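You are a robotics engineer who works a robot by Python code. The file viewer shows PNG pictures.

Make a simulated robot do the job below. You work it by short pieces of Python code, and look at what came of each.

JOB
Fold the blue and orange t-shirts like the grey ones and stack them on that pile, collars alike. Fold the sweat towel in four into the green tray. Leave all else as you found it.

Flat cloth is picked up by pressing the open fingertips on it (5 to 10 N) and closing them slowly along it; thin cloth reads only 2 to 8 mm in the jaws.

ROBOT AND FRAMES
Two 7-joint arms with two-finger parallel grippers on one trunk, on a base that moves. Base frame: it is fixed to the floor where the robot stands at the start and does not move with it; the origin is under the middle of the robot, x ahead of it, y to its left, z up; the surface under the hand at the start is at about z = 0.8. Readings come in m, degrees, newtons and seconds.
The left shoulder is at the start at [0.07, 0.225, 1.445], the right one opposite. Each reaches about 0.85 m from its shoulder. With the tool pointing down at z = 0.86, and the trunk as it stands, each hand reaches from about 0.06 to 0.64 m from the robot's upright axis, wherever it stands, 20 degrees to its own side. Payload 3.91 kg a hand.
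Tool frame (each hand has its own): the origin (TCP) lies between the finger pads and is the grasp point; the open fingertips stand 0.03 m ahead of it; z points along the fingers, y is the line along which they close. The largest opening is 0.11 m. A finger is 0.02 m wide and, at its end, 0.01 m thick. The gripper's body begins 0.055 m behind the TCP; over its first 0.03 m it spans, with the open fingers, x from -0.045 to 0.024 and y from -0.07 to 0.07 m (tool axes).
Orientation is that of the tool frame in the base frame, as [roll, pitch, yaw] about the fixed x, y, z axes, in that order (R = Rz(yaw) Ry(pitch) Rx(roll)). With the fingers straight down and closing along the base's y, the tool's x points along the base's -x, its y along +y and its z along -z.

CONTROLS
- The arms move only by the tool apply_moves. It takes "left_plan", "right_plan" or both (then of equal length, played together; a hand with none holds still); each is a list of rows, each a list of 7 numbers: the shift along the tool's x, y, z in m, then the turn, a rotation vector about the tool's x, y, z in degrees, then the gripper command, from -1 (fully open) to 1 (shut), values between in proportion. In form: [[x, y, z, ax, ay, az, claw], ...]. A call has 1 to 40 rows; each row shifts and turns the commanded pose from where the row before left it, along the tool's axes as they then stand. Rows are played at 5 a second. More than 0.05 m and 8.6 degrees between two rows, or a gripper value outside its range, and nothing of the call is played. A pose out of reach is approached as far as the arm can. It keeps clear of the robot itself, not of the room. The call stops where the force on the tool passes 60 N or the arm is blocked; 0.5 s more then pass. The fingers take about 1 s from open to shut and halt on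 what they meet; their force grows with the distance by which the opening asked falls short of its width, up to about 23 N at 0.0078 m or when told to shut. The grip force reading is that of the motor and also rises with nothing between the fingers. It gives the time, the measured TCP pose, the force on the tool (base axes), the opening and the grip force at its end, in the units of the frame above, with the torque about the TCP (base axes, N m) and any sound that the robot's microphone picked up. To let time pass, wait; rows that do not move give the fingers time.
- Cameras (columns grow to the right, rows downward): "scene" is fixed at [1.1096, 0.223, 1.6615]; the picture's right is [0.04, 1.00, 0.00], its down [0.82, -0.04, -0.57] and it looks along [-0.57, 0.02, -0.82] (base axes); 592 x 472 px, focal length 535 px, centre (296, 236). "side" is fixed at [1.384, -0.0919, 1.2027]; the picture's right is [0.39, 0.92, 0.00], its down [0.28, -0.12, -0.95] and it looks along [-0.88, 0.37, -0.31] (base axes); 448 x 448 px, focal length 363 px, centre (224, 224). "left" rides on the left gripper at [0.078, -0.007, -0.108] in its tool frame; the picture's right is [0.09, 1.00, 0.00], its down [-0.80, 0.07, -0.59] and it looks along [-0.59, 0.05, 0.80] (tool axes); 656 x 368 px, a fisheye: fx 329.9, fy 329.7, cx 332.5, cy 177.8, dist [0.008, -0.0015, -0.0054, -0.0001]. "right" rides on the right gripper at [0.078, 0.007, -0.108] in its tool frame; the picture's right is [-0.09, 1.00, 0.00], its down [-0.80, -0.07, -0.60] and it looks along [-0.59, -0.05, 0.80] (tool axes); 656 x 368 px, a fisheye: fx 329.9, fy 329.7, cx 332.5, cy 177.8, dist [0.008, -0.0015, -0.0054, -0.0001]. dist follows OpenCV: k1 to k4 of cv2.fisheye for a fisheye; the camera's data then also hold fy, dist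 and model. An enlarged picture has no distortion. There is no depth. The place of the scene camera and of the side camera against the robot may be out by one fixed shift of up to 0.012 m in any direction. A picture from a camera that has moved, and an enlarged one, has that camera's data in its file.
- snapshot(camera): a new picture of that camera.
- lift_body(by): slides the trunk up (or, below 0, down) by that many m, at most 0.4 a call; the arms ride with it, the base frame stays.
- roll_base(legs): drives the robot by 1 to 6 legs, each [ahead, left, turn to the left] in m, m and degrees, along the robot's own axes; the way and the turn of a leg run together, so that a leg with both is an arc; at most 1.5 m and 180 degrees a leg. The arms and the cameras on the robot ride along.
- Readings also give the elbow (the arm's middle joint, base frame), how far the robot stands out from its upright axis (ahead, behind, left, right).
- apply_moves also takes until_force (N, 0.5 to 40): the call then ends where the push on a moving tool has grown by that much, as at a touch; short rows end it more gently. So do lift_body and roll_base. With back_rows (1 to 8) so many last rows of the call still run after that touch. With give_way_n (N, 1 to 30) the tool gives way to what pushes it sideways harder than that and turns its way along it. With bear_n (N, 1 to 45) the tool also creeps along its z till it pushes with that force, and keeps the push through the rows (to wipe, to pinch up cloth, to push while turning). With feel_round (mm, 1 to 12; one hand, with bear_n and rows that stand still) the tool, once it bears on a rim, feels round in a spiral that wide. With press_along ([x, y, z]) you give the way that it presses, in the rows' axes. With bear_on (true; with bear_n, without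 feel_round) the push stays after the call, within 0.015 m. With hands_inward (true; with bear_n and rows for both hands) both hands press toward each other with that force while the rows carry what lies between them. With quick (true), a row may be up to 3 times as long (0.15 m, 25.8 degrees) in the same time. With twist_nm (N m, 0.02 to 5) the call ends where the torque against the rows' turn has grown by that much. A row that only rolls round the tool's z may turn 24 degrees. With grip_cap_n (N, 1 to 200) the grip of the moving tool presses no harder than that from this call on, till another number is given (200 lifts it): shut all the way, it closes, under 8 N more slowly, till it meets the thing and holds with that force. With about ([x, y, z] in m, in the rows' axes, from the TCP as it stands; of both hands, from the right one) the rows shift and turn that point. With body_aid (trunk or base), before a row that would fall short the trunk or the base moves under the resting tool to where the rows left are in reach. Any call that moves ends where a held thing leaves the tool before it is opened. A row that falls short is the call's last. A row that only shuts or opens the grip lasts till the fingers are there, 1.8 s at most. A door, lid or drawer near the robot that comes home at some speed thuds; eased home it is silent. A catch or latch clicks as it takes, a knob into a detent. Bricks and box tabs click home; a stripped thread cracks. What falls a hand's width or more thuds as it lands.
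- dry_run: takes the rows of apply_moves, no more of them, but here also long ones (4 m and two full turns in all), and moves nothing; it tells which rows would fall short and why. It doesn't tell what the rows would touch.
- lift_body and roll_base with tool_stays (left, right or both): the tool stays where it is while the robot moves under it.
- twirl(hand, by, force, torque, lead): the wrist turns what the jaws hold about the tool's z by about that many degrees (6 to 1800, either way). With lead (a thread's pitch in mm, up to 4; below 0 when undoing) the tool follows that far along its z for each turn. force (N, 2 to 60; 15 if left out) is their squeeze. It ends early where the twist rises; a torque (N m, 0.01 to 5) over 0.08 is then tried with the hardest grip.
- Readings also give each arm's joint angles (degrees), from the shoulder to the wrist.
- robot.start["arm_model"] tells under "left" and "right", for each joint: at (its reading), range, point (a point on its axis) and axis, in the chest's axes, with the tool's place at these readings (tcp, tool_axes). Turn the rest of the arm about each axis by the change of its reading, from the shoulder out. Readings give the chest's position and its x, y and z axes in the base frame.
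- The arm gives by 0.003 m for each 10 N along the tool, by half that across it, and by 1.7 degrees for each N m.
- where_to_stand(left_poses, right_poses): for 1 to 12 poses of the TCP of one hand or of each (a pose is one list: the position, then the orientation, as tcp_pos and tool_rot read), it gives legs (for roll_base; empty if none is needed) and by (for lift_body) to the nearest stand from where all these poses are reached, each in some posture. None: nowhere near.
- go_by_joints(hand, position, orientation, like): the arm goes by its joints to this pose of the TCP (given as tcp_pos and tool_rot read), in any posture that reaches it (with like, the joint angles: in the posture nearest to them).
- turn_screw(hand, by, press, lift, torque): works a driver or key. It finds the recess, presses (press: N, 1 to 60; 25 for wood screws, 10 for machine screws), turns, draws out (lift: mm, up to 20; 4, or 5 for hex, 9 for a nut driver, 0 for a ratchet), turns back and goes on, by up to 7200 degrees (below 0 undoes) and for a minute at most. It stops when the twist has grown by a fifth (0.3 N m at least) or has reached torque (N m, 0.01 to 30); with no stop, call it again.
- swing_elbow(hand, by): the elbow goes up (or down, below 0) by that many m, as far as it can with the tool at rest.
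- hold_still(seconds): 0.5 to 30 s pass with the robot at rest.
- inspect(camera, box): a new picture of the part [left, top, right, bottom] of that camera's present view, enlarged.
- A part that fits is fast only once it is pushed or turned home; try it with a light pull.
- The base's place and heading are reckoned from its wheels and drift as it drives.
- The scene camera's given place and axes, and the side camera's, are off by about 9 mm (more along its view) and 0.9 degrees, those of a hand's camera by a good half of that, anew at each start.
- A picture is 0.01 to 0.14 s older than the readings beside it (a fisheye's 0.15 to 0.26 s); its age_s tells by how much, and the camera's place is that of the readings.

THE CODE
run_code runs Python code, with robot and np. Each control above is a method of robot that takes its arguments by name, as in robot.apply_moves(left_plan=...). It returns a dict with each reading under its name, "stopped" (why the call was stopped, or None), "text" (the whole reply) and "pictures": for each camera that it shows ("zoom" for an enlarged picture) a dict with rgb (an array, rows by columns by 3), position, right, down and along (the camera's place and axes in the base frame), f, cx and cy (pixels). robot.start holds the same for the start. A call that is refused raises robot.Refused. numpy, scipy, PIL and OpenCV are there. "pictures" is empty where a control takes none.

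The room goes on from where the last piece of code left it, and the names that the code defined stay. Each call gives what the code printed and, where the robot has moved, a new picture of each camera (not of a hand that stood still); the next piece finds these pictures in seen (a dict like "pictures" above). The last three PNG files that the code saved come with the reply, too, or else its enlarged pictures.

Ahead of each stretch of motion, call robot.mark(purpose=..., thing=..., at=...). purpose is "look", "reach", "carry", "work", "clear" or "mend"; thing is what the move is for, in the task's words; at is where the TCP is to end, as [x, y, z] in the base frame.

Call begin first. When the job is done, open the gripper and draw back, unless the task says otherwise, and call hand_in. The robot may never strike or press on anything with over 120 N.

Request:
begin()

```text
The code runs in /workdir/runs/start0.
clock: 0.0
left_tcp_pos: [0.4198, 0.4482, 1.0164]
left_tool_rot: [180.0, 0.0, 180.0]
left_contact_force: [0.0, 0.0, 0.0]
left_moment: [0.0, 0.0, 0.0]
left_opening: 0.11
left_grasp_force: 0.1
left_joint angles: [5.8, 3.7, 32.3, 95.7, 0.3, -102.4, -32.8]
left_elbow: [0.117, 0.255, 1.15]
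right_tcp_pos: [0.375, 0.0217, 0.9772]
right_tool_rot: [-179.9, -0.1, 180.0]
right_contact_force: [0.0, 0.0, 0.0]
right_moment: [0.0, 0.0, 0.0]
right_opening: 0.11
right_grasp_force: 0.1
right_joint angles: [1.3, -1.1, -38.9, 95.0, -0.9, -96.7, 39.8]
right_elbow: [0.093, -0.206, 1.146]
trunk travel left (down, up): [-0.94, 0.0]
robot x, y, heading: [-0.0018, 0.0005, -0.1]
stands out: [0.47, 0.26, 0.52, 0.29]
chest position: [0.004, 0.002, 1.4448]
chest axes: [[1.0, 0.0, -0.0028], [0.0, 1.0, -0.0014], [0.0028, 0.0014, 1.0]]
at 0 s; pictures: scene, right, left, side
```

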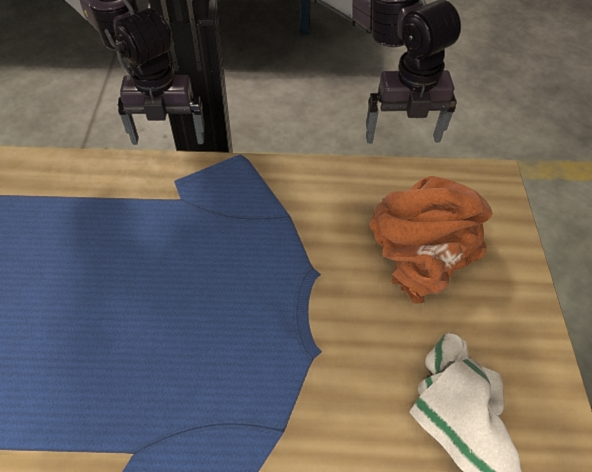

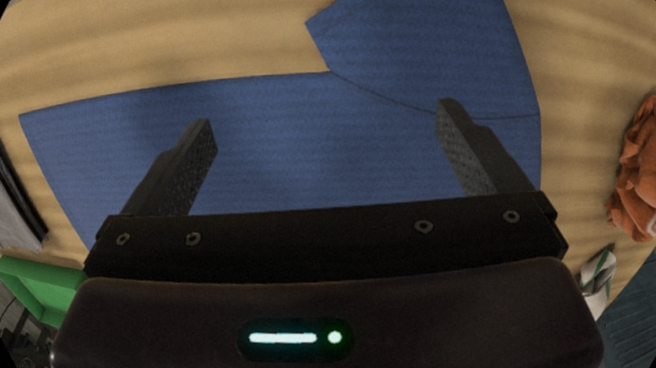

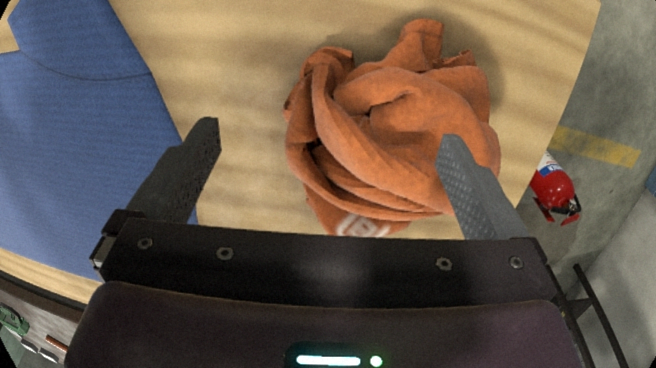

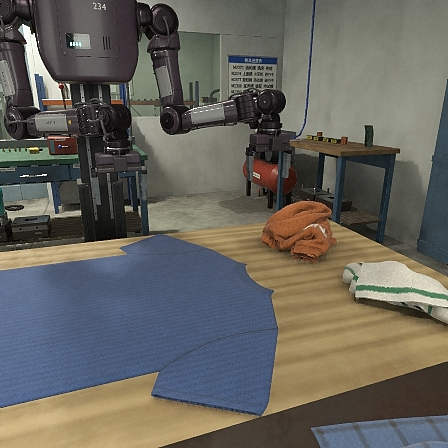

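```python
import numpy as np, cv2
from PIL import Image
print(robot.start.keys())
for k,v in robot.start['pictures'].items():
    print(k,{a:(b if a!='rgb' else b.shape) for a,b in v.items()})
print(robot.start['arm_model'])
print(robot.start['text'])
def save(p,name,s=1):
    im=Image.fromarray(p['rgb'])
    if s!=1: im=im.resize((int(im.width*s),int(im.height*s)),Image.LANCZOS)
    im.save(name)
save(robot.start['pictures']['right'],'r.png',2)
save(robot.start['pictures']['scene'],'s.png',2)
save(robot.start['pictures']['side'],'d.png',2)
```

```text
dict_keys(['stopped', 'text', 'clock', 'left_tcp_pos', 'left_tool_rot', 'left_contact_force', 'left_moment', 'left_opening', 'left_grasp_force', 'left_joint angles', 'left_elbow', 'right_tcp_pos', 'right_tool_rot', 'right_contact_force', 'right_moment', 'right_opening', 'right_grasp_force', 'right_joint angles', 'right_elbow', 'trunk travel left (down, up)', 'robot x, y, heading', 'stands out', 'chest position', 'chest axes', 'pictures', 'arm_model'])
scene {'position': array([1.1096, 0.223 , 1.6615]), 'right': array([0.043 , 0.9991, 0.    ]), 'down': array([ 0.8209, -0.0353, -0.57  ]), 'along': array([-0.5695,  0.0245, -0.8216]), 'f': 535.2, 'cx': 296.0, 'cy': 236.0, 'age_s': 0.104, 'rgb': (472, 592, 3)}
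right {'position': array([0.2961, 0.0284, 1.0856]), 'right': array([8.820e-02, 9.961e-01, 8.000e-04]), 'down': array([ 0.7998, -0.0714,  0.596 ]), 'along': array([ 0.5937, -0.0519, -0.803 ]), 'f': 329.9, 'cx': 332.5, 'cy': 177.8, 'fy': 329.7, 'dist': array([ 0.008 , -0.0015, -0.0054, -0.0001]), 'model': 'fisheye', 'age_s': 0.221, 'rgb': (368, 656, 3)}
left {'position': array([0.3426, 0.4415, 1.124 ]), 'right': array([-8.820e-02,  9.961e-01,  6.000e-04]), 'down': array([0.7999, 0.0705, 0.596 ]), 'along': array([ 0.5936,  0.053 , -0.803 ]), 'f': 329.9, 'cx': 332.5, 'cy': 177.8, 'fy': 329.7, 'dist': array([ 0.008 , -0.0015, -0.0054, -0.0001]), 'model': 'fisheye', 'age_s': 0.217, 'rgb': (368, 656, 3)}
side {'position': array([ 1.384 , -0.0919,  1.2027]), 'right': array([0.3892, 0.9211, 0.    ]), 'down': array([ 0.2842, -0.1201, -0.9512]), 'along': array([-0.8762,  0.3702, -0.3085]), 'f': 363.3, 'cx': 224.0, 'cy': 224.0, 'age_s': 0.122, 'rgb': (448, 448, 3)}
{'left': {'at': [5.76, 3.72, 32.31, 95.72, 0.34, -102.45, -32.82], 'range': [[-66.0, 170.0], [-23.0, 147.0], [-147.0, 147.0], [2.0, 144.0], [-84.0, 84.0], [-115.0, 115.0], [-172.0, 172.0]], 'point': [[0.066, 0.153, 0.0006], [0.066, 0.223, 0.0007], [0.0753, 0.2289, -0.0886], [0.1136, 0.2535, -0.2946], [0.3518, 0.4052, -0.2512], [0.4132, 0.4449, -0.2347], [0.4135, 0.445, -0.2897]], 'axis': [[0.0, -1.0, -0.0014], [0.9947, -0.0001, 0.103], [-0.1028, -0.0662, 0.9925], [0.5373, -0.8434, -0.0006], [-0.1857, -0.1191, 0.9754], [0.5421, -0.8403, 0.0007], [-0.0047, -0.0022, 1.0]], 'slides': [False, False, False, False, False, False, False], 'tcp': [0.4141, 0.4453, -0.4247], 'tool_axes': [[-1.0, -0.0001, -0.0047], [-0.0001, 1.0, 0.0022], [0.0047, 0.0022, -1.0]]}, 'right': {'at': [1.33, -1.15, -38.85, 95.03, -0.88, -96.69, 39.76], 'range':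 [[-66.0, 170.0], [-23.0, 147.0], [-147.0, 147.0], [2.0, 144.0], [-84.0, 84.0], [-115.0, 115.0], [-172.0, 172.0]], 'point': [[0.066, -0.157, 0.0002], [0.066, -0.227, 0.0001], [0.0683, -0.2251, -0.0899], [0.0894, -0.208, -0.2991], [0.3115, -0.029, -0.2844], [0.3688, 0.0186, -0.2753], [0.369, 0.0187, -0.3303]], 'axis': [[0.0, -1.0, -0.0014], [-0.9997, 0.0, -0.026], [0.026, 0.0215, -0.9994], [0.6275, -0.7786, -0.0004], [0.0941, 0.0764, -0.9926], [0.6393, -0.769, 0.0014], [0.0046, 0.0019, -1.0]], 'slides': [False, False, False, False, False, False, False], 'tcp': [0.3696, 0.019, -0.4653], 'tool_axes': [[-1.0, 0.0003, -0.0046], [0.0003, 1.0, 0.0019], [0.0046, 0.0019, -1.0]]}}
clock: 0.0
left_tcp_pos: [0.4198, 0.4482, 1.0164]
left_tool_rot: [180.0, 0.0, 180.0]
left_contact_force: [0.0, 0.0, 0.0]
left_moment: [0.0, 0.0, 0.0]
left_opening: 0.11
left_grasp_force: 0.1
left_joint angles: [5.8, 3.7, 32.3, 95.7, 0.3, -102.4, -32.8]
left_elbow: [0.117, 0.255, 1.15]
right_tcp_pos: [0.375, 0.0217, 0.9772]
right_tool_rot: [-179.9, -0.1, 180.0]
right_contact_force: [0.0, 0.0, 0.0]
right_moment: [0.0, 0.0, 0.0]
right_opening: 0.11
right_grasp_force: 0.1
right_joint angles: [1.3, -1.1, -38.9, 95.0, -0.9, -96.7, 39.8]
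right_elbow: [0.093, -0.206, 1.146]
trunk travel left (down, up): [-0.94, 0.0]
robot x, y, heading: [-0.0018, 0.0005, -0.1]
stands out: [0.47, 0.26, 0.52, 0.29]
chest position: [0.004, 0.002, 1.4448]
chest axes: [[1.0, 0.0, -0.0028], [0.0, 1.0, -0.0014], [0.0028, 0.0014, 1.0]]
at 0 s; pictures: r.png, s.png, d.png
```

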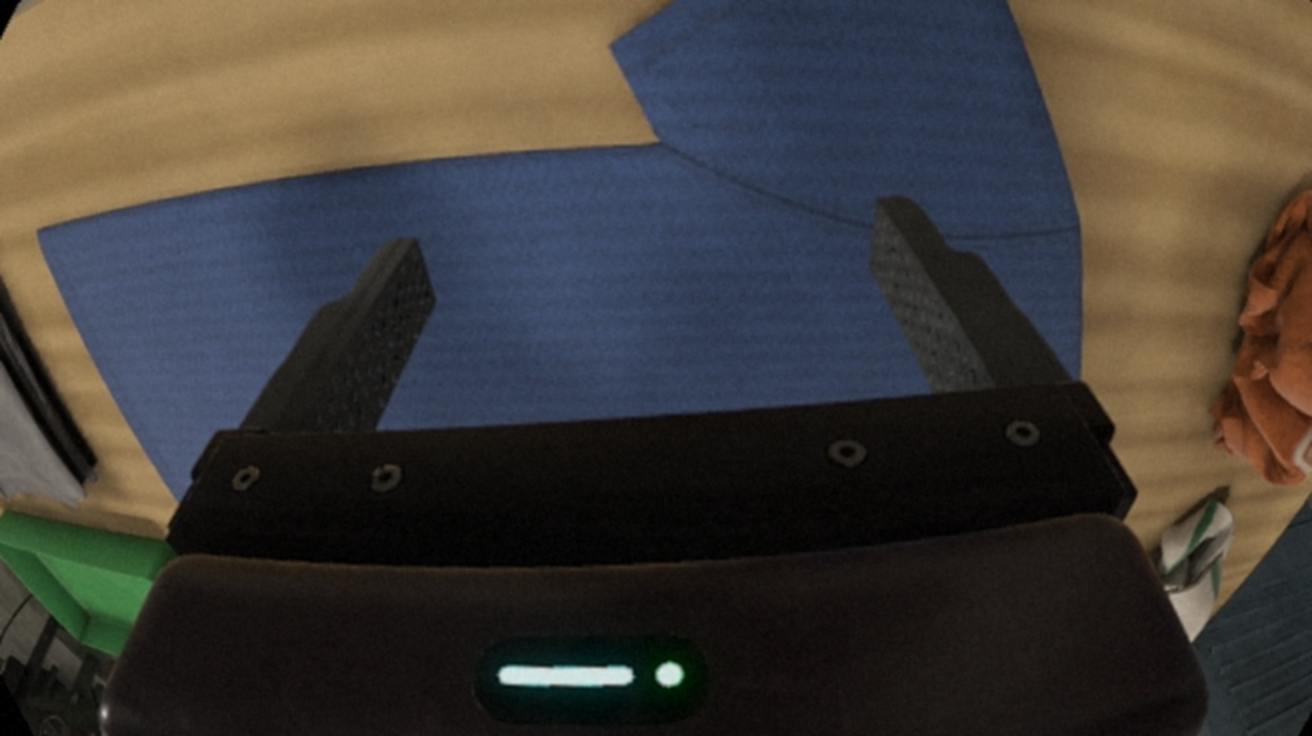

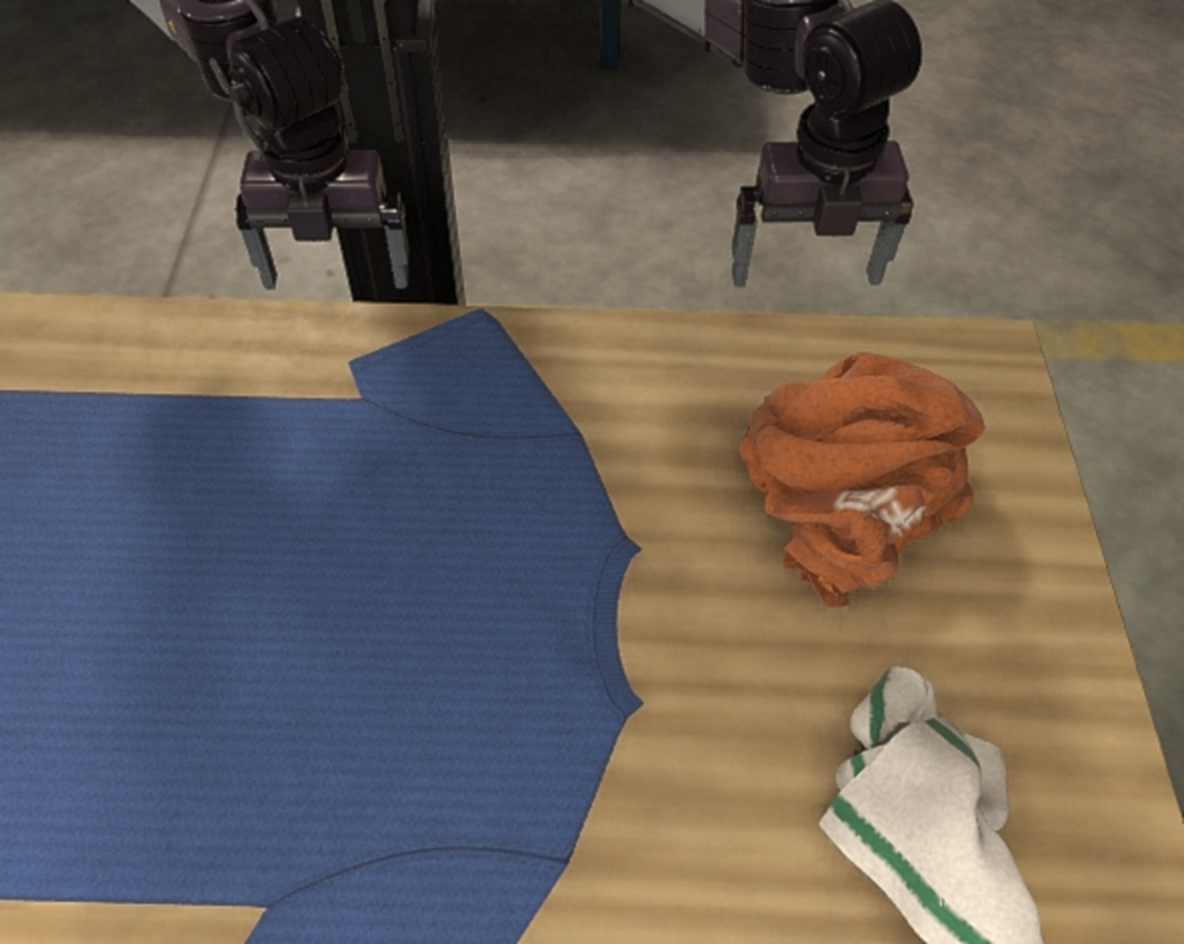

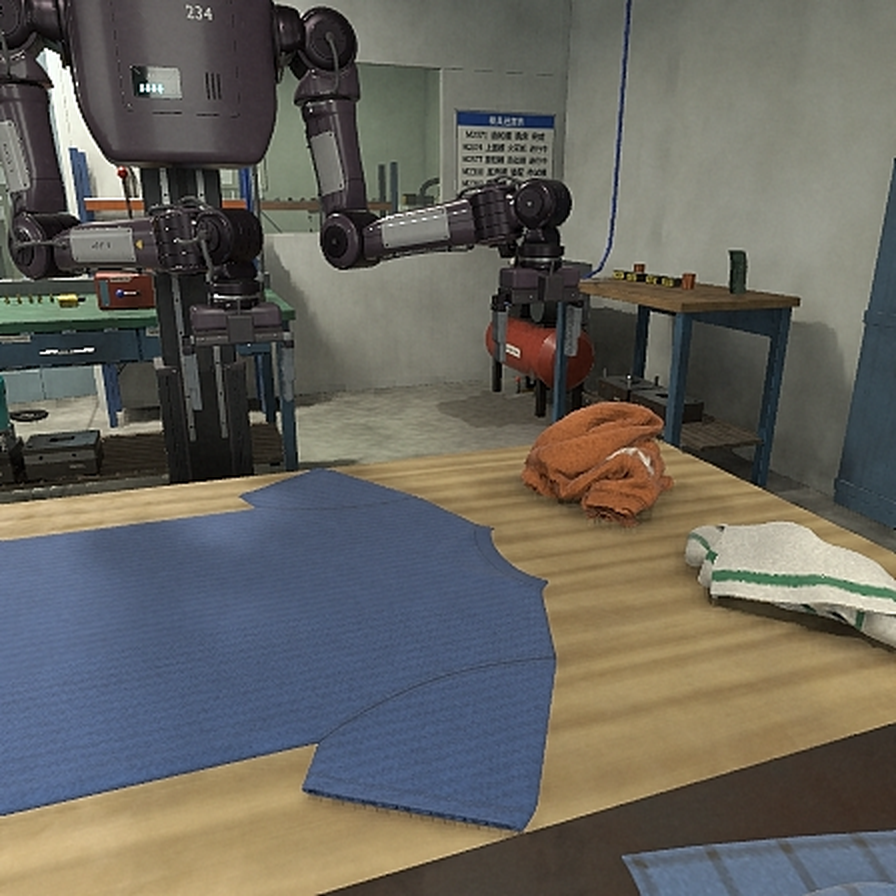

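```python
from scipy.spatial.transform import Rotation as Rot
TZ=0.80
def proj(p,P):
    P=np.asarray(P,float); d=P-p['position']
    x=d@p['right']; y=d@p['down']; z=d@p['along']
    if p.get('model')=='fisheye':
        r=np.hypot(x,y)+1e-12; th=np.arctan2(r,z); k=p['dist']
        td=th*(1+k[0]*th**2+k[1]*th**4+k[2]*th**6+k[3]*th**8)
        u=p['cx']+p['f']*td*x/r; v=p['cy']+p['fy']*td*y/r
        bad=th>1.35
    else:
        u=p['cx']+p['f']*x/z; v=p['cy']+p['f']*y/z; bad=z<=0.01
    return np.where(bad,-1e4,u),np.where(bad,-1e4,v)
def ray(p,u,v):
    if p.get('model')=='fisheye':
        a=(u-p['cx'])/p['f']; b=(v-p['cy'])/p['fy']; td=np.hypot(a,b)+1e-12; th=td; k=p['dist']
        for i in range(30): th=td/(1+k[0]*th**2+k[1]*th**4+k[2]*th**6+k[3]*th**8)
        d=np.sin(th)*(a/td*p['right']+b/td*p['down'])+np.cos(th)*p['along']
    else:
        d=(u-p['cx'])/p['f']*p['right']+(v-p['cy'])/p['f']*p['down']+p['along']
    return d/np.linalg.norm(d)
def hit(p,u,v,z=None):
    z=TZ if z is None else z
    d=ray(p,u,v); return p['position']+d*(z-p['position'][2])/d[2]
def tri(*obs):
    A=np.zeros((3,3)); b=np.zeros(3)
    for p,u,v in obs:
        d=ray(p,u,v); M=np.eye(3)-np.outer(d,d); A+=M; b+=M@p['position']
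    X=np.linalg.solve(A,b)
    return X,[float(np.linalg.norm(np.cross(X-p['position'],ray(p,u,v)))) for p,u,v in obs]
def ortho(p,xr=(0.15,1.15),yr=(-0.9,0.8),z=None,res=0.00125,grid=0.1,name=None,pts=None):
    # picture: right = +y, down = +x (like the scene camera)
    z=TZ if z is None else z
    xs=np.arange(xr[0],xr[1],res); ys=np.arange(yr[0],yr[1],res)
    X,Y=np.meshgrid(xs,ys,indexing='ij')
    u,v=proj(p,np.stack([X,Y,np.full_like(X,z)],-1))
    im=cv2.remap(p['rgb'],u.astype(np.float32)-0.5,v.astype(np.float32)-0.5,cv2.INTER_CUBIC)
    im=np.ascontiguousarray(im)
    if grid:
        ov=im.copy()
        for gx in np.arange(np.ceil(xr[0]/grid-1e-6),xr[1]/grid)*grid:
            r=int(round((gx-xr[0])/res)); cv2.line(ov,(0,r),(im.shape[1],r),(255,255,255),1)
        for gy in np.arange(np.ceil(yr[0]/grid-1e-6),yr[1]/grid)*grid:
            c=int(round((gy-yr[0])/res)); cv2.line(ov,(c,0),(c,im.shape[0]),(255,255,255),1)
        im=cv2.addWeighted(ov,0.3,im,0.7,0)
        for gx in np.arange(np.ceil(xr[0]/grid-1e-6),xr[1]/grid)*grid:
            r=int(round((gx-xr[0])/res)); cv2.putText(im,'%.2f'%gx,(2,r-2),0,0.4,(255,255,0),1)
        for gy in np.arange(np.ceil(yr[0]/grid-1e-6),yr[1]/grid)*grid:
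            c=int(round((gy-yr[0])/res)); cv2.putText(im,'%.2f'%gy,(c+2,12),0,0.4,(255,255,0),1)
    if pts is not None:
        for q in pts: cv2.circle(im,(int((q[1]-yr[0])/res),int((q[0]-xr[0])/res)),4,(255,0,255),1)
    if name: Image.fromarray(im).save(name)
    return im
P0=robot.start['pictures']
ortho(P0['scene'],name='a.png');ortho(P0['right'],name='b.png');ortho(P0['side'],xr=(0.15,1.25),name='c.png')
print(tri((P0['scene'],320,274.5),(P0['side'],246.5,264)))
print(tri((P0['scene'],321,352),(P0['side'],273.5,290.5)))
print(tri((P0['scene'],175,181),(P0['side'],120.5,248),(P0['right'],305,23)))
print(tri((P0['scene'],180.5,199.5),(P0['side'],126,254.5),(P0['right'],330,71)))
```

```text
(array([0.61498041, 0.29155866, 0.81769391]), [0.004127955592151752, 0.0041279555921517296])
(array([0.76496428, 0.28316835, 0.81787636]), [0.004547215608517607, 0.004547215608517555])
(array([0.34892937, 0.00484728, 0.79997785]), [0.010781221889371315, 0.011491773170847538, 0.007357946532404358])
(array([0.39599907, 0.01816777, 0.79490205]), [0.009923942847575033, 0.008447936312039139, 0.005509306474677012])
at 0 s; pictures: a.png, b.png, c.png
```

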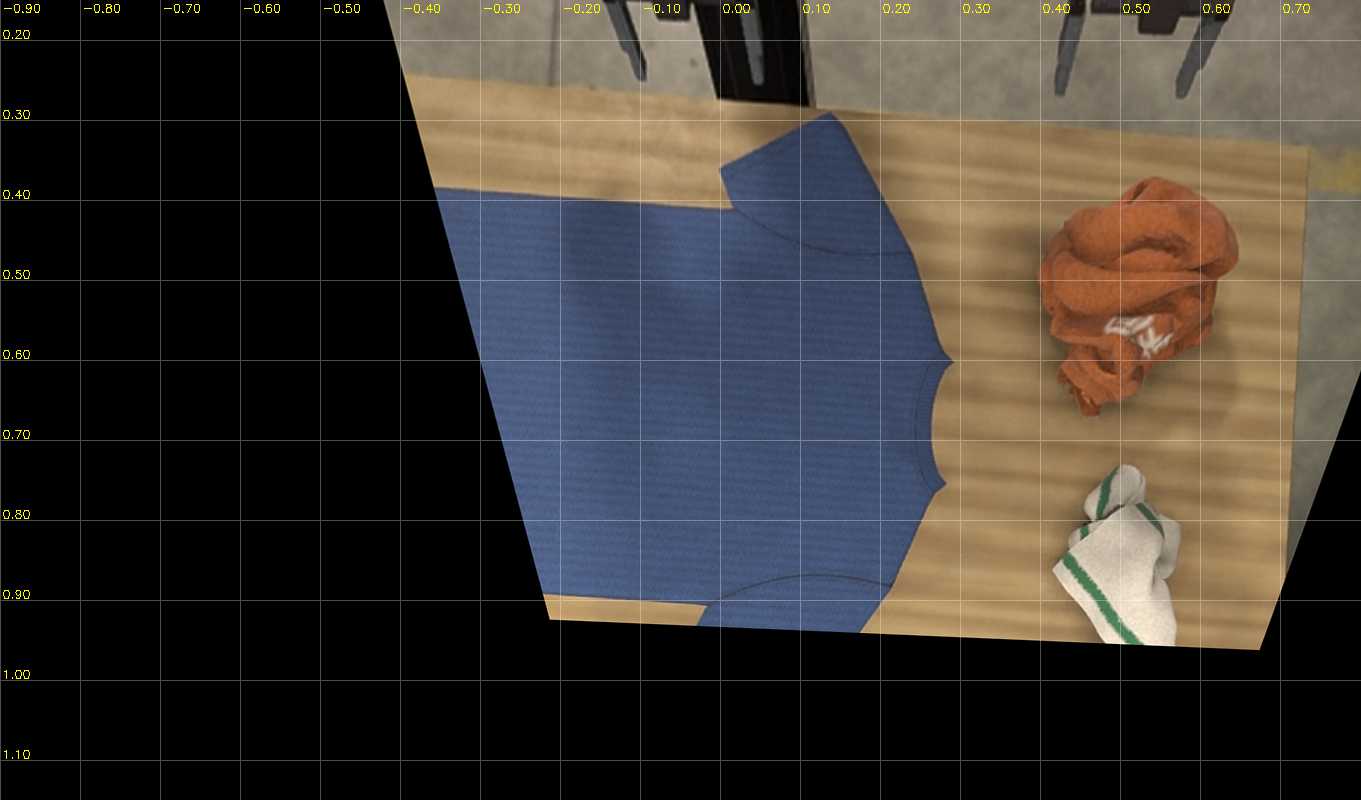

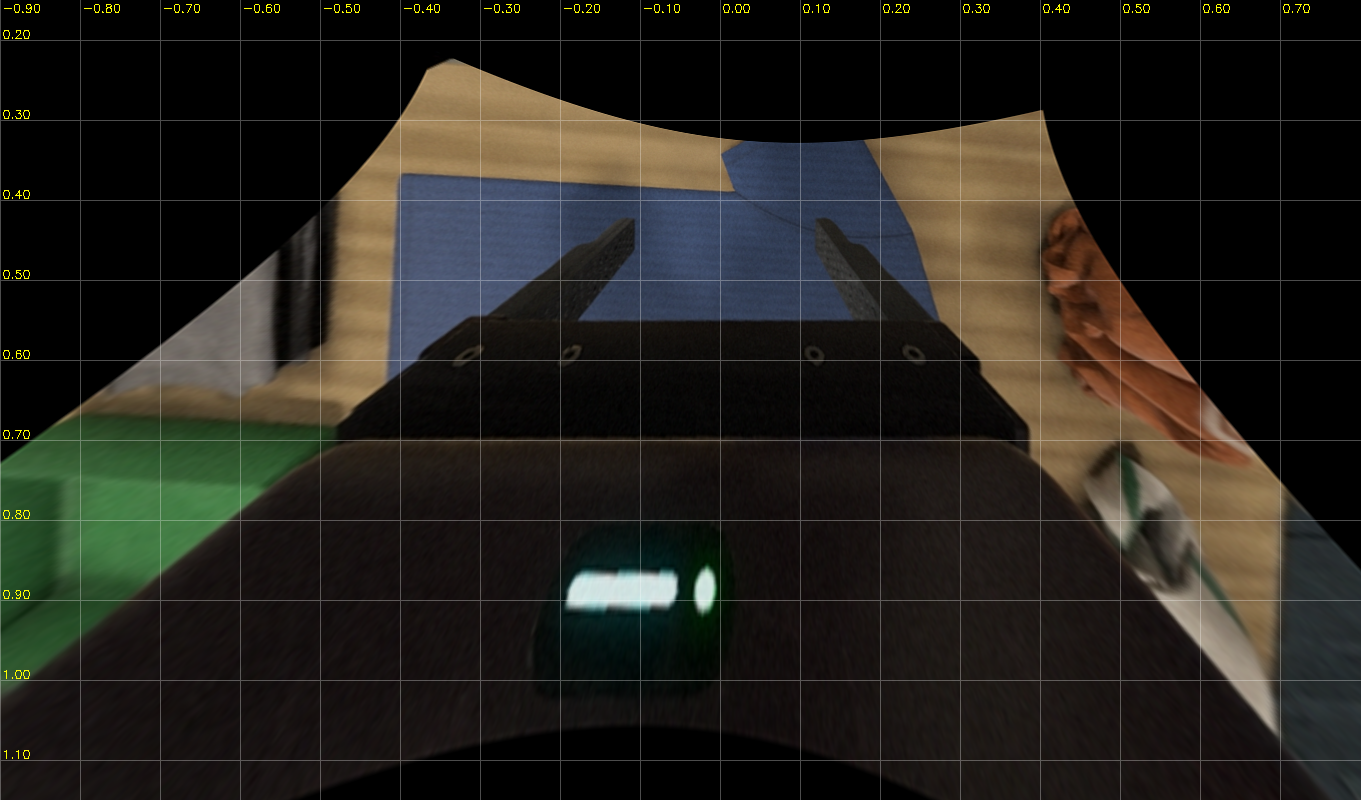

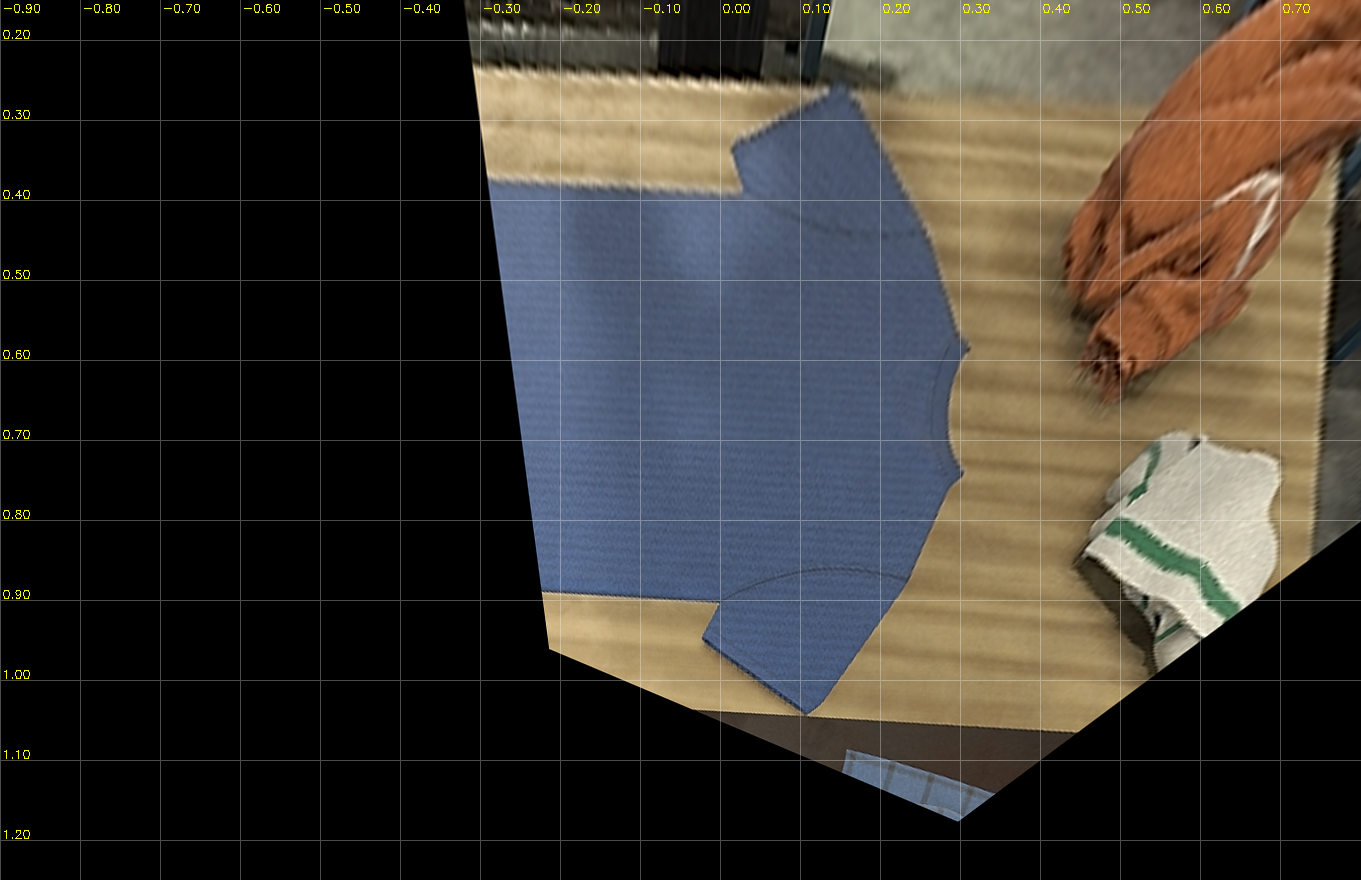

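```python
from scipy.spatial.transform import Slerp
R0=np.diag([-1.,1.,-1.])
def ori(yaw=0,tilt=0,tdir=0):
    # fingers down, turned by yaw about base z; then leaned by tilt so that the fingers point toward heading tdir
    R=Rot.from_euler('z',yaw,degrees=True).as_matrix()@R0
    ax=np.array([np.sin(np.radians(tdir)),-np.cos(np.radians(tdir)),0])
    return Rot.from_rotvec(ax*np.radians(tilt)).as_matrix()@R
ST={'r':robot.start,'g':{'left':-1.0,'right':-1.0}}
def pose(h):
    r=ST['r']; return np.array(r[h+'_tcp_pos'],float),Rot.from_euler('xyz',r[h+'_tool_rot'],degrees=True).as_matrix()
def rpy(R): return [float(a) for a in Rot.from_matrix(R).as_euler('xyz',degrees=True)]
def G(op): return float(np.clip(1-2*op/0.11,-1,1))
def show(r):
    print('t',r.get('clock'),'stopped:',r.get('stopped'))
    for h in('left','right'):
        if h+'_tcp_pos' in r: print(' ',h,r[h+'_tcp_pos'],r[h+'_tool_rot'],'F',r[h+'_contact_force'],'op',r[h+'_opening'],'gf',r[h+'_grasp_force'],'q',r[h+'_joint angles'],'el',r[h+'_elbow'])
    print('  base',r.get('robot x, y, heading'),'chest',r.get('chest position'))
    ks=[l for l in r['text'].split('\n') if not any(l.startswith(k) for k in('left_','right_','clock','trunk travel','robot x','stands out','chest '))]
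    if ks: print('  ',' | '.join(ks))
def upd(r,quiet=False):
    d=dict(ST['r']); d.update(r); ST['r']=d
    if not quiet: show(r)
    return r
def dense(left=None,right=None,step=0.04,astep=7.5,ns=None):
    W={h:w for h,w in(('left',left),('right',right)) if w is not None}
    cur={h:(*pose(h),ST['g'][h]) for h in W}
    out={h:[] for h in W}
    for i in range(len(next(iter(W.values())))):
        nxt={};n=1
        for h in W:
            w=W[h][i]; w=(None,None,None) if w is None else tuple(w)+(None,)*(3-len(w))
            p=cur[h][0] if w[0] is None else np.array(w[0],float)
            R=cur[h][1] if w[1] is None else w[1]
            g=cur[h][2] if w[2] is None else w[2]
            nxt[h]=(p,R,g)
            a=np.degrees(Rot.from_matrix(cur[h][1].T@R).magnitude())
            st=step[i] if np.ndim(step) else step
            n=max(n,int(np.ceil(np.linalg.norm(p-cur[h][0])/st-1e-6)),int(np.ceil(a/astep-1e-6)))
        if ns is not None and ns[i]: n=max(n,ns[i])
        for h in W:
            sl=Slerp([0,1],Rot.from_matrix([cur[h][1],nxt[h][1]]))
            for k in range(1,n+1):
                t=k/n
                out[h].append((cur[h][0]+(nxt[h][0]-cur[h][0])*t,sl(t).as_matrix(),cur[h][2]+(nxt[h][2]-cur[h][2])*t))
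        cur=nxt
    return out
def torows(h,seq,start=None):
    p,R=pose(h) if start is None else start
    rows=[]
    for q,Q,g in seq:
        rows.append([float(a) for a in (*(R.T@(q-p)),*np.degrees(Rot.from_matrix(R.T@Q).as_rotvec()),np.clip(g,-1,1))]); p,R=q,Q
    return rows
def play(D,quiet=False,**kw):
    n=len(next(iter(D.values()))); k=int(np.ceil(n/40)); m=int(np.ceil(n/k))
    rows={h:torows(h,D[h]) for h in D}
    for i in range(0,n,m):
        r=robot.apply_moves(**{h+'_plan':rows[h][i:i+m] for h in D},**kw)
        upd(r,quiet or (i+m<n and not r['stopped']))
        for h in D: ST['g'][h]=rows[h][i:i+m][-1][6]
        if r['stopped']: break
    return r
def move(left=None,right=None,step=0.04,astep=7.5,ns=None,quiet=False,**kw):
    return play(dense(left,right,step,astep,ns),quiet,**kw)
def dry(left=None,right=None,step=0.1,astep=20):
    D=dense(left,right,step,astep)
    r=robot.dry_run(**{h+'_plan':torows(h,D[h]) for h in D}); print(r['text']); return r
def snap(c): return robot.snapshot(camera=c)['pictures'][c]
print(ori(0,20,0)[:,2])
dry(right=[((0.36,-0.25,1.12),ori(-10)),((0.34,-0.52,1.2),ori(-10))])
```

```text
[ 0.34202014  0.         -0.93969262]
right hand would fall short: row 3, 4, 5, 6, 7 (row 3: the arm would meet the robot's body; short by 0.058 m and 2.0 degrees; another posture of the arm reaches the last pose; with body_aid the robot looks for a place from which the rows are in reach)
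at 0 s; pictures: scene, side
```

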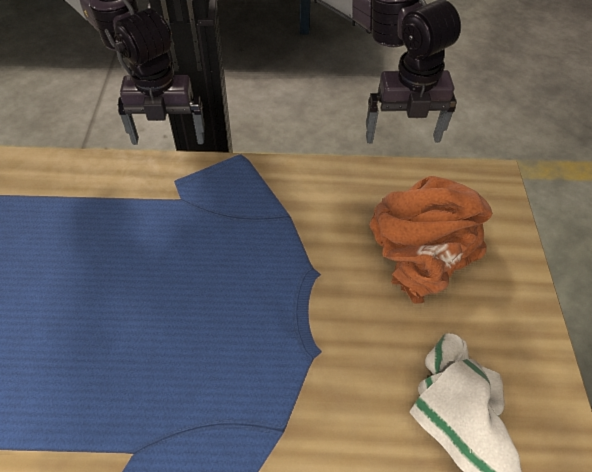

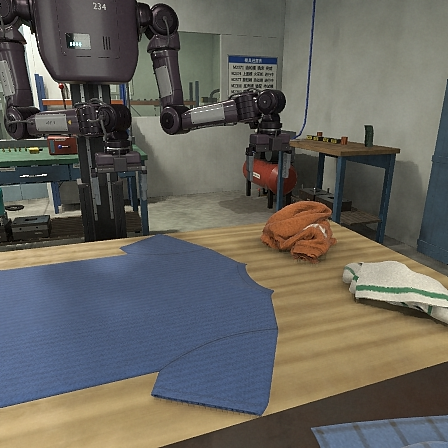

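```python
dry(right=[((0.42,-0.25,1.05),ori(-10)),((0.38,-0.52,1.12),ori(-10))])
dry(right=[((0.42,-0.25,1.05),ori(-10,10)),((0.40,-0.52,1.15),ori(-10,10))])
dry(right=[((0.40,-0.25,1.03),ori(-10)),((0.34,-0.55,1.12),ori(-5))])
```

```text
right hand would fall short: row 3, 4, 5, 6 (row 3: the arm would meet the robot's body; short by 0.093 m and 4.0 degrees; another posture of the arm reaches the last pose; with body_aid the robot looks for a place from which the rows are in reach)
right hand would fall short: row 3, 4, 5, 6 (row 3: the arm would meet the robot's body; short by 0.022 m and 1.0 degrees; another posture of the arm reaches the last pose; with body_aid the robot looks for a place from which the rows are in reach)
right hand would fall short: row 3, 4, 5, 6, 7 (row 3: the arm would meet the robot's body; short by 0.068 m and 3.0 degrees; another posture of the arm reaches the last pose; with body_aid the robot looks for a place from which the rows are in reach)
at 0 s; pictures: scene, side
```

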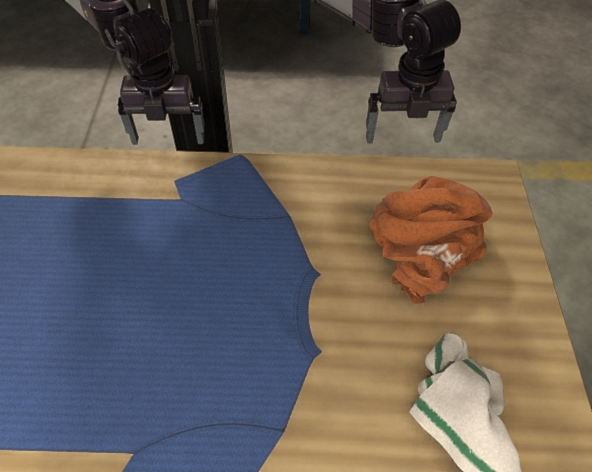

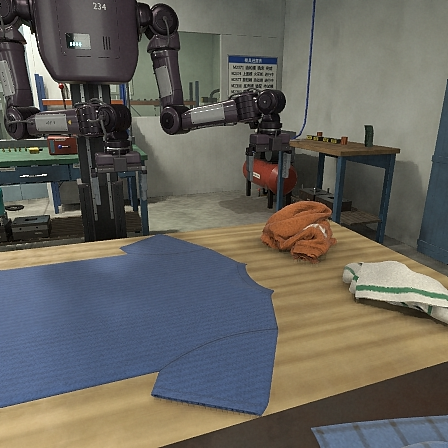

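```python
from scipy.optimize import least_squares
AM=robot.start['arm_model']
def fk_chest(h,q):
    m=AM[h]; R=np.eye(3); t=np.zeros(3); pts=[]
    for i in range(7):
        a=np.array(m['axis'][i]); a=a/np.linalg.norm(a); p=np.array(m['point'][i])
        pts.append(R@p+t)
        Ri=Rot.from_rotvec(a*np.radians(q[i]-m['at'][i])).as_matrix()
        t=t+R@(p-Ri@p); R=R@Ri
    return R@np.array(m['tcp'])+t,R@np.array(m['tool_axes']).T,np.array(pts)
def chest():
    r=ST['r']; return np.array(r['chest position']),np.array(r['chest axes']).T
def fk(h,q,ch=None):
    c,C=chest() if ch is None else ch; p,R,pts=fk_chest(h,q); return c+C@p,C@R,c+pts@C.T
def ik(h,p,R,q0=None,ch=None,w=0.0003):
    q0=np.array(ST['r'][h+'_joint angles'] if q0 is None else q0,float); rg=np.array(AM[h]['range'])
    def f(q):
        a,A,_=fk(h,q,ch); return np.r_[(a-p)*10,Rot.from_matrix(A.T@R).as_rotvec()*2,w*(q-q0)]
    s=least_squares(f,np.clip(q0,rg[:,0]+2.1,rg[:,1]-2.1),bounds=(rg[:,0]+2,rg[:,1]-2))
    a,A,pts=fk(h,s.x,ch); return s.x.round(1),round(float(np.linalg.norm(a-p)),4),round(float(np.degrees(Rot.from_matrix(A.T@R).magnitude())),1),pts[3].round(3)
for h in('left','right'): print(fk(h,ST['r'][h+'_joint angles']))
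print(ik('right',np.array((0.36,-0.52,1.15)),ori(-10)))
print(ik('right',np.array((0.42,-0.25,1.05)),ori(-10)))
dry(right=[((0.42,-0.25,1.05),ori(-10)),((0.38,-0.52,1.12),ori(-10))],step=0.04,astep=7)
dry(right=[((0.50,-0.2,1.03),ori(-10,10)),((0.50,-0.4,1.1),ori(-10,10)),((0.38,-0.55,1.15),ori(-10))],step=0.04,astep=7)
```

```text
(array([0.41736369, 0.44653768, 1.01835855]), array([[-1.00001054e+00,  4.45272417e-04,  2.94472464e-03],
       [ 4.33612645e-04,  1.00000292e+00,  8.81173971e-04],
       [-2.94411575e-03,  8.82941074e-04, -1.00001364e+00]]), array([[0.07000168, 0.15500084, 1.445001  ],
       [0.07000196, 0.22500098, 1.445003  ],
       [0.07911449, 0.23074462, 1.35567304],
       [0.11698433, 0.25498036, 1.14954932],
       [0.35532075, 0.40671351, 1.19208501],
       [0.41679721, 0.44638827, 1.20836113],
       [0.41700066, 0.4464157 , 1.15336033]]))
(array([0.37174603, 0.02012737, 0.97787819]), array([[-1.00001422e+00, -1.95943068e-04,  7.78093714e-04],
       [-2.09277284e-04,  1.00000244e+00, -8.63026000e-04],
       [-7.78486149e-04, -8.64556035e-04, -1.00001661e+00]]), array([[ 0.07000056, -0.15499972,  1.445035  ],
       [ 0.07000028, -0.22499986,  1.445033  ],
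       [ 0.07200119, -0.22330443,  1.35502133],
       [ 0.09239519, -0.20666666,  1.14571302],
       [ 0.31439605, -0.02744009,  1.15911884],
       [ 0.37167221,  0.02025242,  1.16788117],
       [ 0.37166201,  0.02020039,  1.11288048]]))
(array([   7.1,    7.2,   45. ,  110.9,    0. , -113. ,  -35.5]), 0.017, 8.0, array([ 0.121, -0.277,  1.153]))
(array([  -3.1,   -1. ,    4.9,  111.7,   -2.2, -108.6,    7.2]), 0.0, 0.0, array([ 0.074, -0.222,  1.144]))
right hand would fall short: row 6, 7, 8, 9, 10, 11, 12, 13, 14, 15, 16 (row 6: the arm would meet the robot's body; short by 0.024 m and 1.0 degrees; another posture of the arm reaches the last pose; with body_aid the robot looks for a place from which the rows are in reach)
right hand would fall short: row 10, 11, 12, 13, 14, 15, 16, 17, 18 (row 10: the arm would meet the robot's body; short by 0.024 m and 0.0 degrees; another posture of the arm reaches the last pose; with body_aid the robot looks for a place from which the rows are in reach)
at 0 s; pictures: scene, side
```

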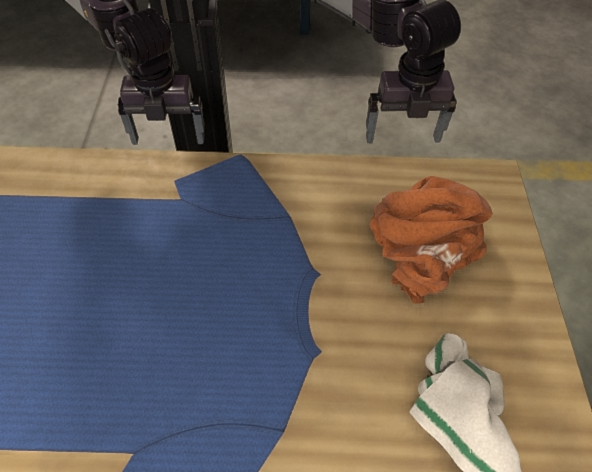

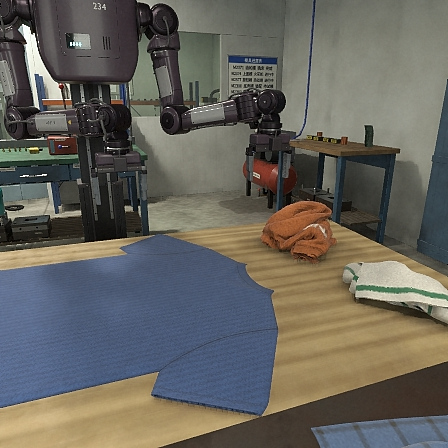

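```python
for p,R in [((0.52,-0.48,1.13),ori(-90,5,-90)),((0.50,-0.48,1.15),ori(-90,8,-60)),((0.52,-0.47,1.16),ori(-90,8,-70))]:
    print(ik('right',np.array(p),R,q0=[20,10,25,90,0,-100,50]))
```

```text
(array([  26. ,   17.6,   20.1,   82.3,    4.1, -110.7,   60.5]), 0.0, 0.0, array([ 0.211, -0.322,  1.198]))
(array([  21.5,   16.4,   22.7,   92.1,    3.8, -111.5,   59.6]), 0.0, 0.0, array([ 0.192, -0.317,  1.186]))
(array([  25.2,   17.8,   18.6,   88.5,    3.9, -112.6,   62.3]), 0.0, 0.0, array([ 0.208, -0.323,  1.196]))
at 0 s; pictures: none, as the robot has not moved
```

```python
robot.mark(purpose='look',thing='grey t-shirts pile and green tray',at=[0.52,-0.47,1.15])
R=ori(-90,8,-70)
r=upd(robot.go_by_joints(hand='right',position=[0.52,-0.47,1.15],orientation=rpy(R),like=[25.2,17.8,18.6,88.5,3.9,-111,62.3]))
p=snap('right'); PL1=p
save(p,'a.png',2); ortho(p,xr=(0.15,1.15),yr=(-1.1,-0.2),res=0.001,name='b.png')
```

```text
t 2.8 stopped: None
  left [0.4198, 0.447, 1.0169] [180.0, -0.1, 180.0] F [-0.2, 1.2, 0.1] op 0.11 gf 0.0 q [5.8, 3.7, 32.5, 95.7, 0.3, -102.4, -33.0] el [0.117, 0.255, 1.15]
  right [0.5197, -0.47, 1.1496] [177.5, 7.4, 90.1] F [-0.1, 1.2, -0.4] op 0.11 gf 0.0 q [23.7, 18.0, 17.9, 88.9, 7.2, -111.9, 59.7] el [0.201, -0.323, 1.193]
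  base [-0.0018, 0.0005, -0.1] chest [0.005, -0.0003, 1.4453]
at 3 s; pictures: scene, right, side, a.png, b.png
```

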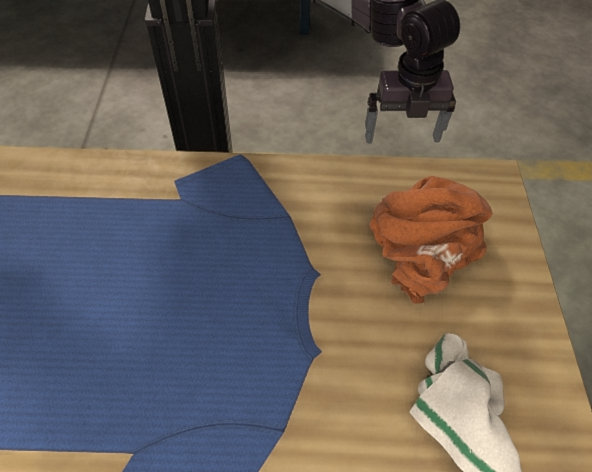

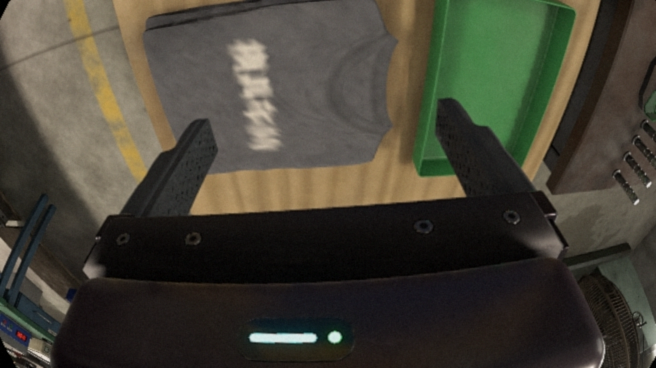

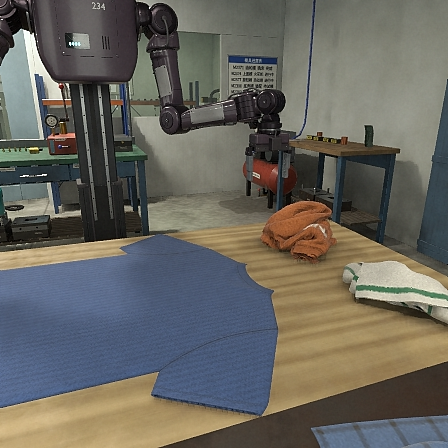

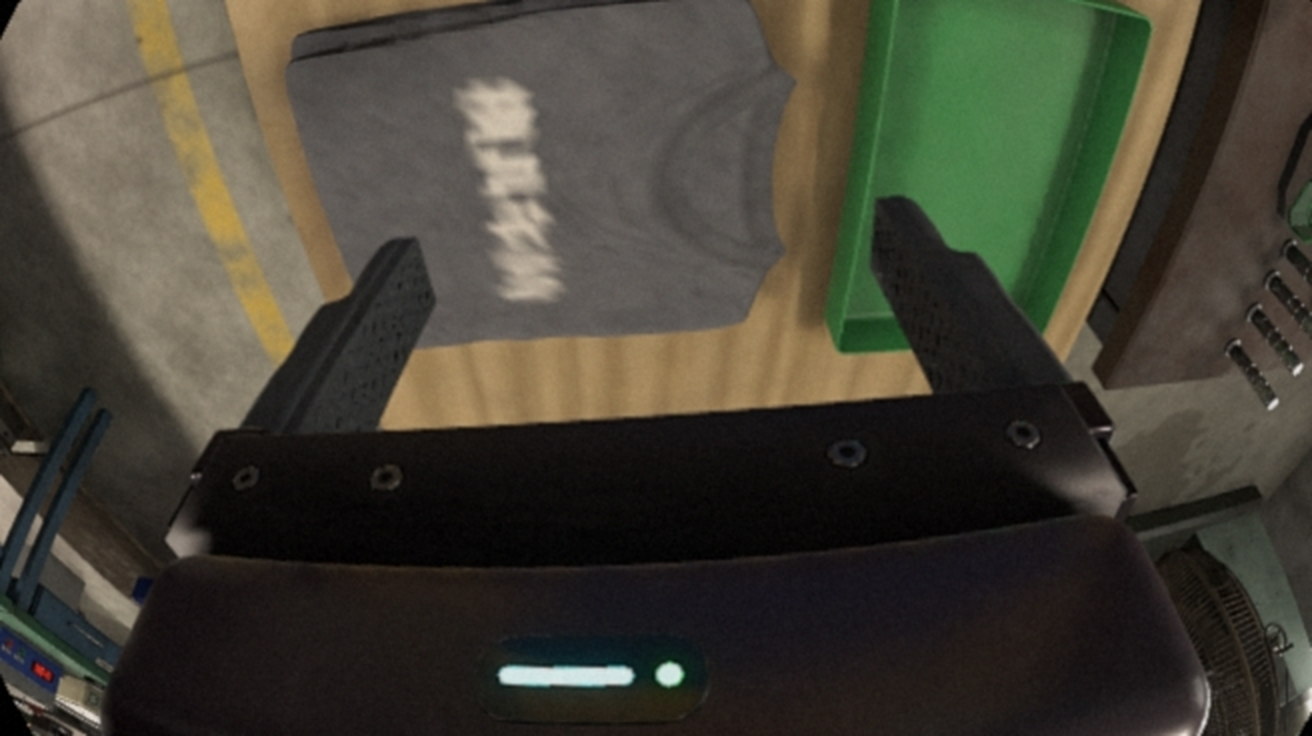

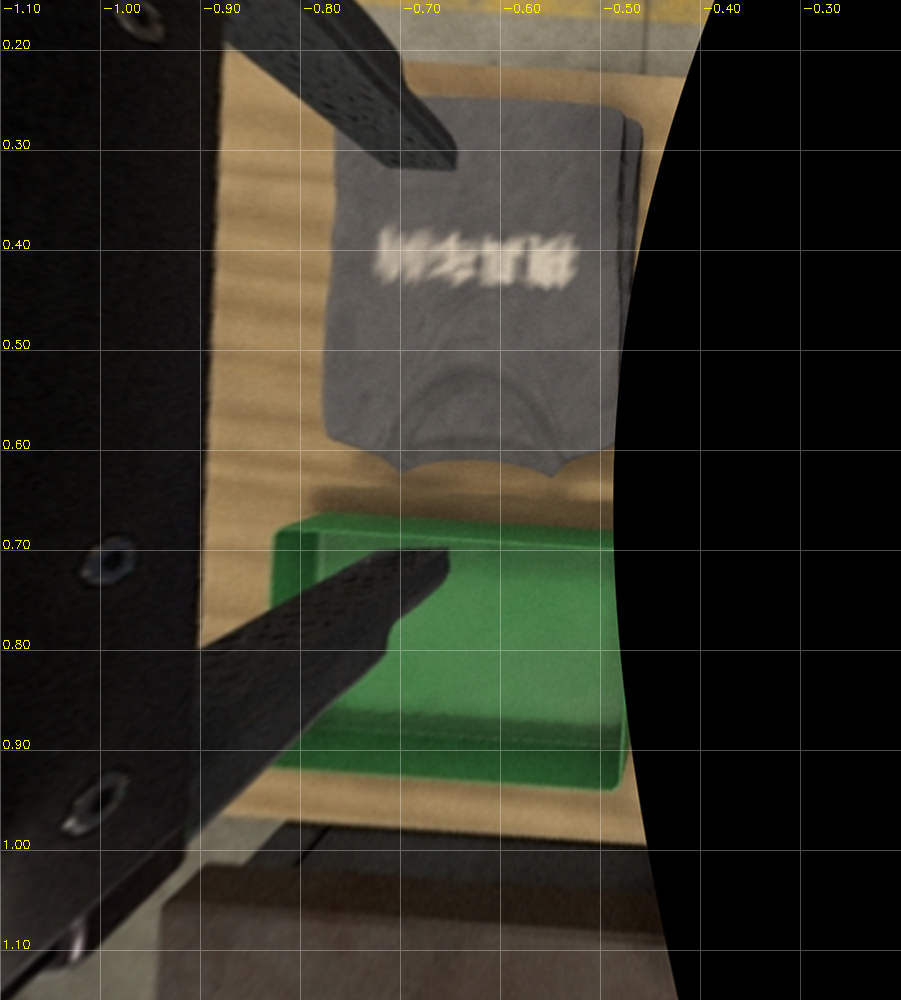

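```python
z=robot.inspect(camera='right',box=[130,0,410,180])['pictures']['zoom']; save(z,'a.png',2); ZP=z
print({k:v for k,v in z.items() if k!='rgb'},z['rgb'].shape)
z=robot.inspect(camera='right',box=[130,0,280,60])['pictures']['zoom']; save(z,'b.png',2)
z=robot.inspect(camera='scene',box=[230,240,370,380])['pictures']['zoom']; save(z,'c.png',1.5)
```

```text
{'position': array([ 0.5202, -0.3793,  1.2472]), 'right': array([ 0.9952, -0.0791,  0.0573]), 'down': array([-0.0968, -0.7197,  0.6875]), 'along': array([-0.0132, -0.6898, -0.7239]), 'f': 618.0, 'cx': 491.8, 'cy': 541.7, 'age_s': 0.222} (656, 656, 3)
at 3 s; pictures: a.png, b.png, c.png
```

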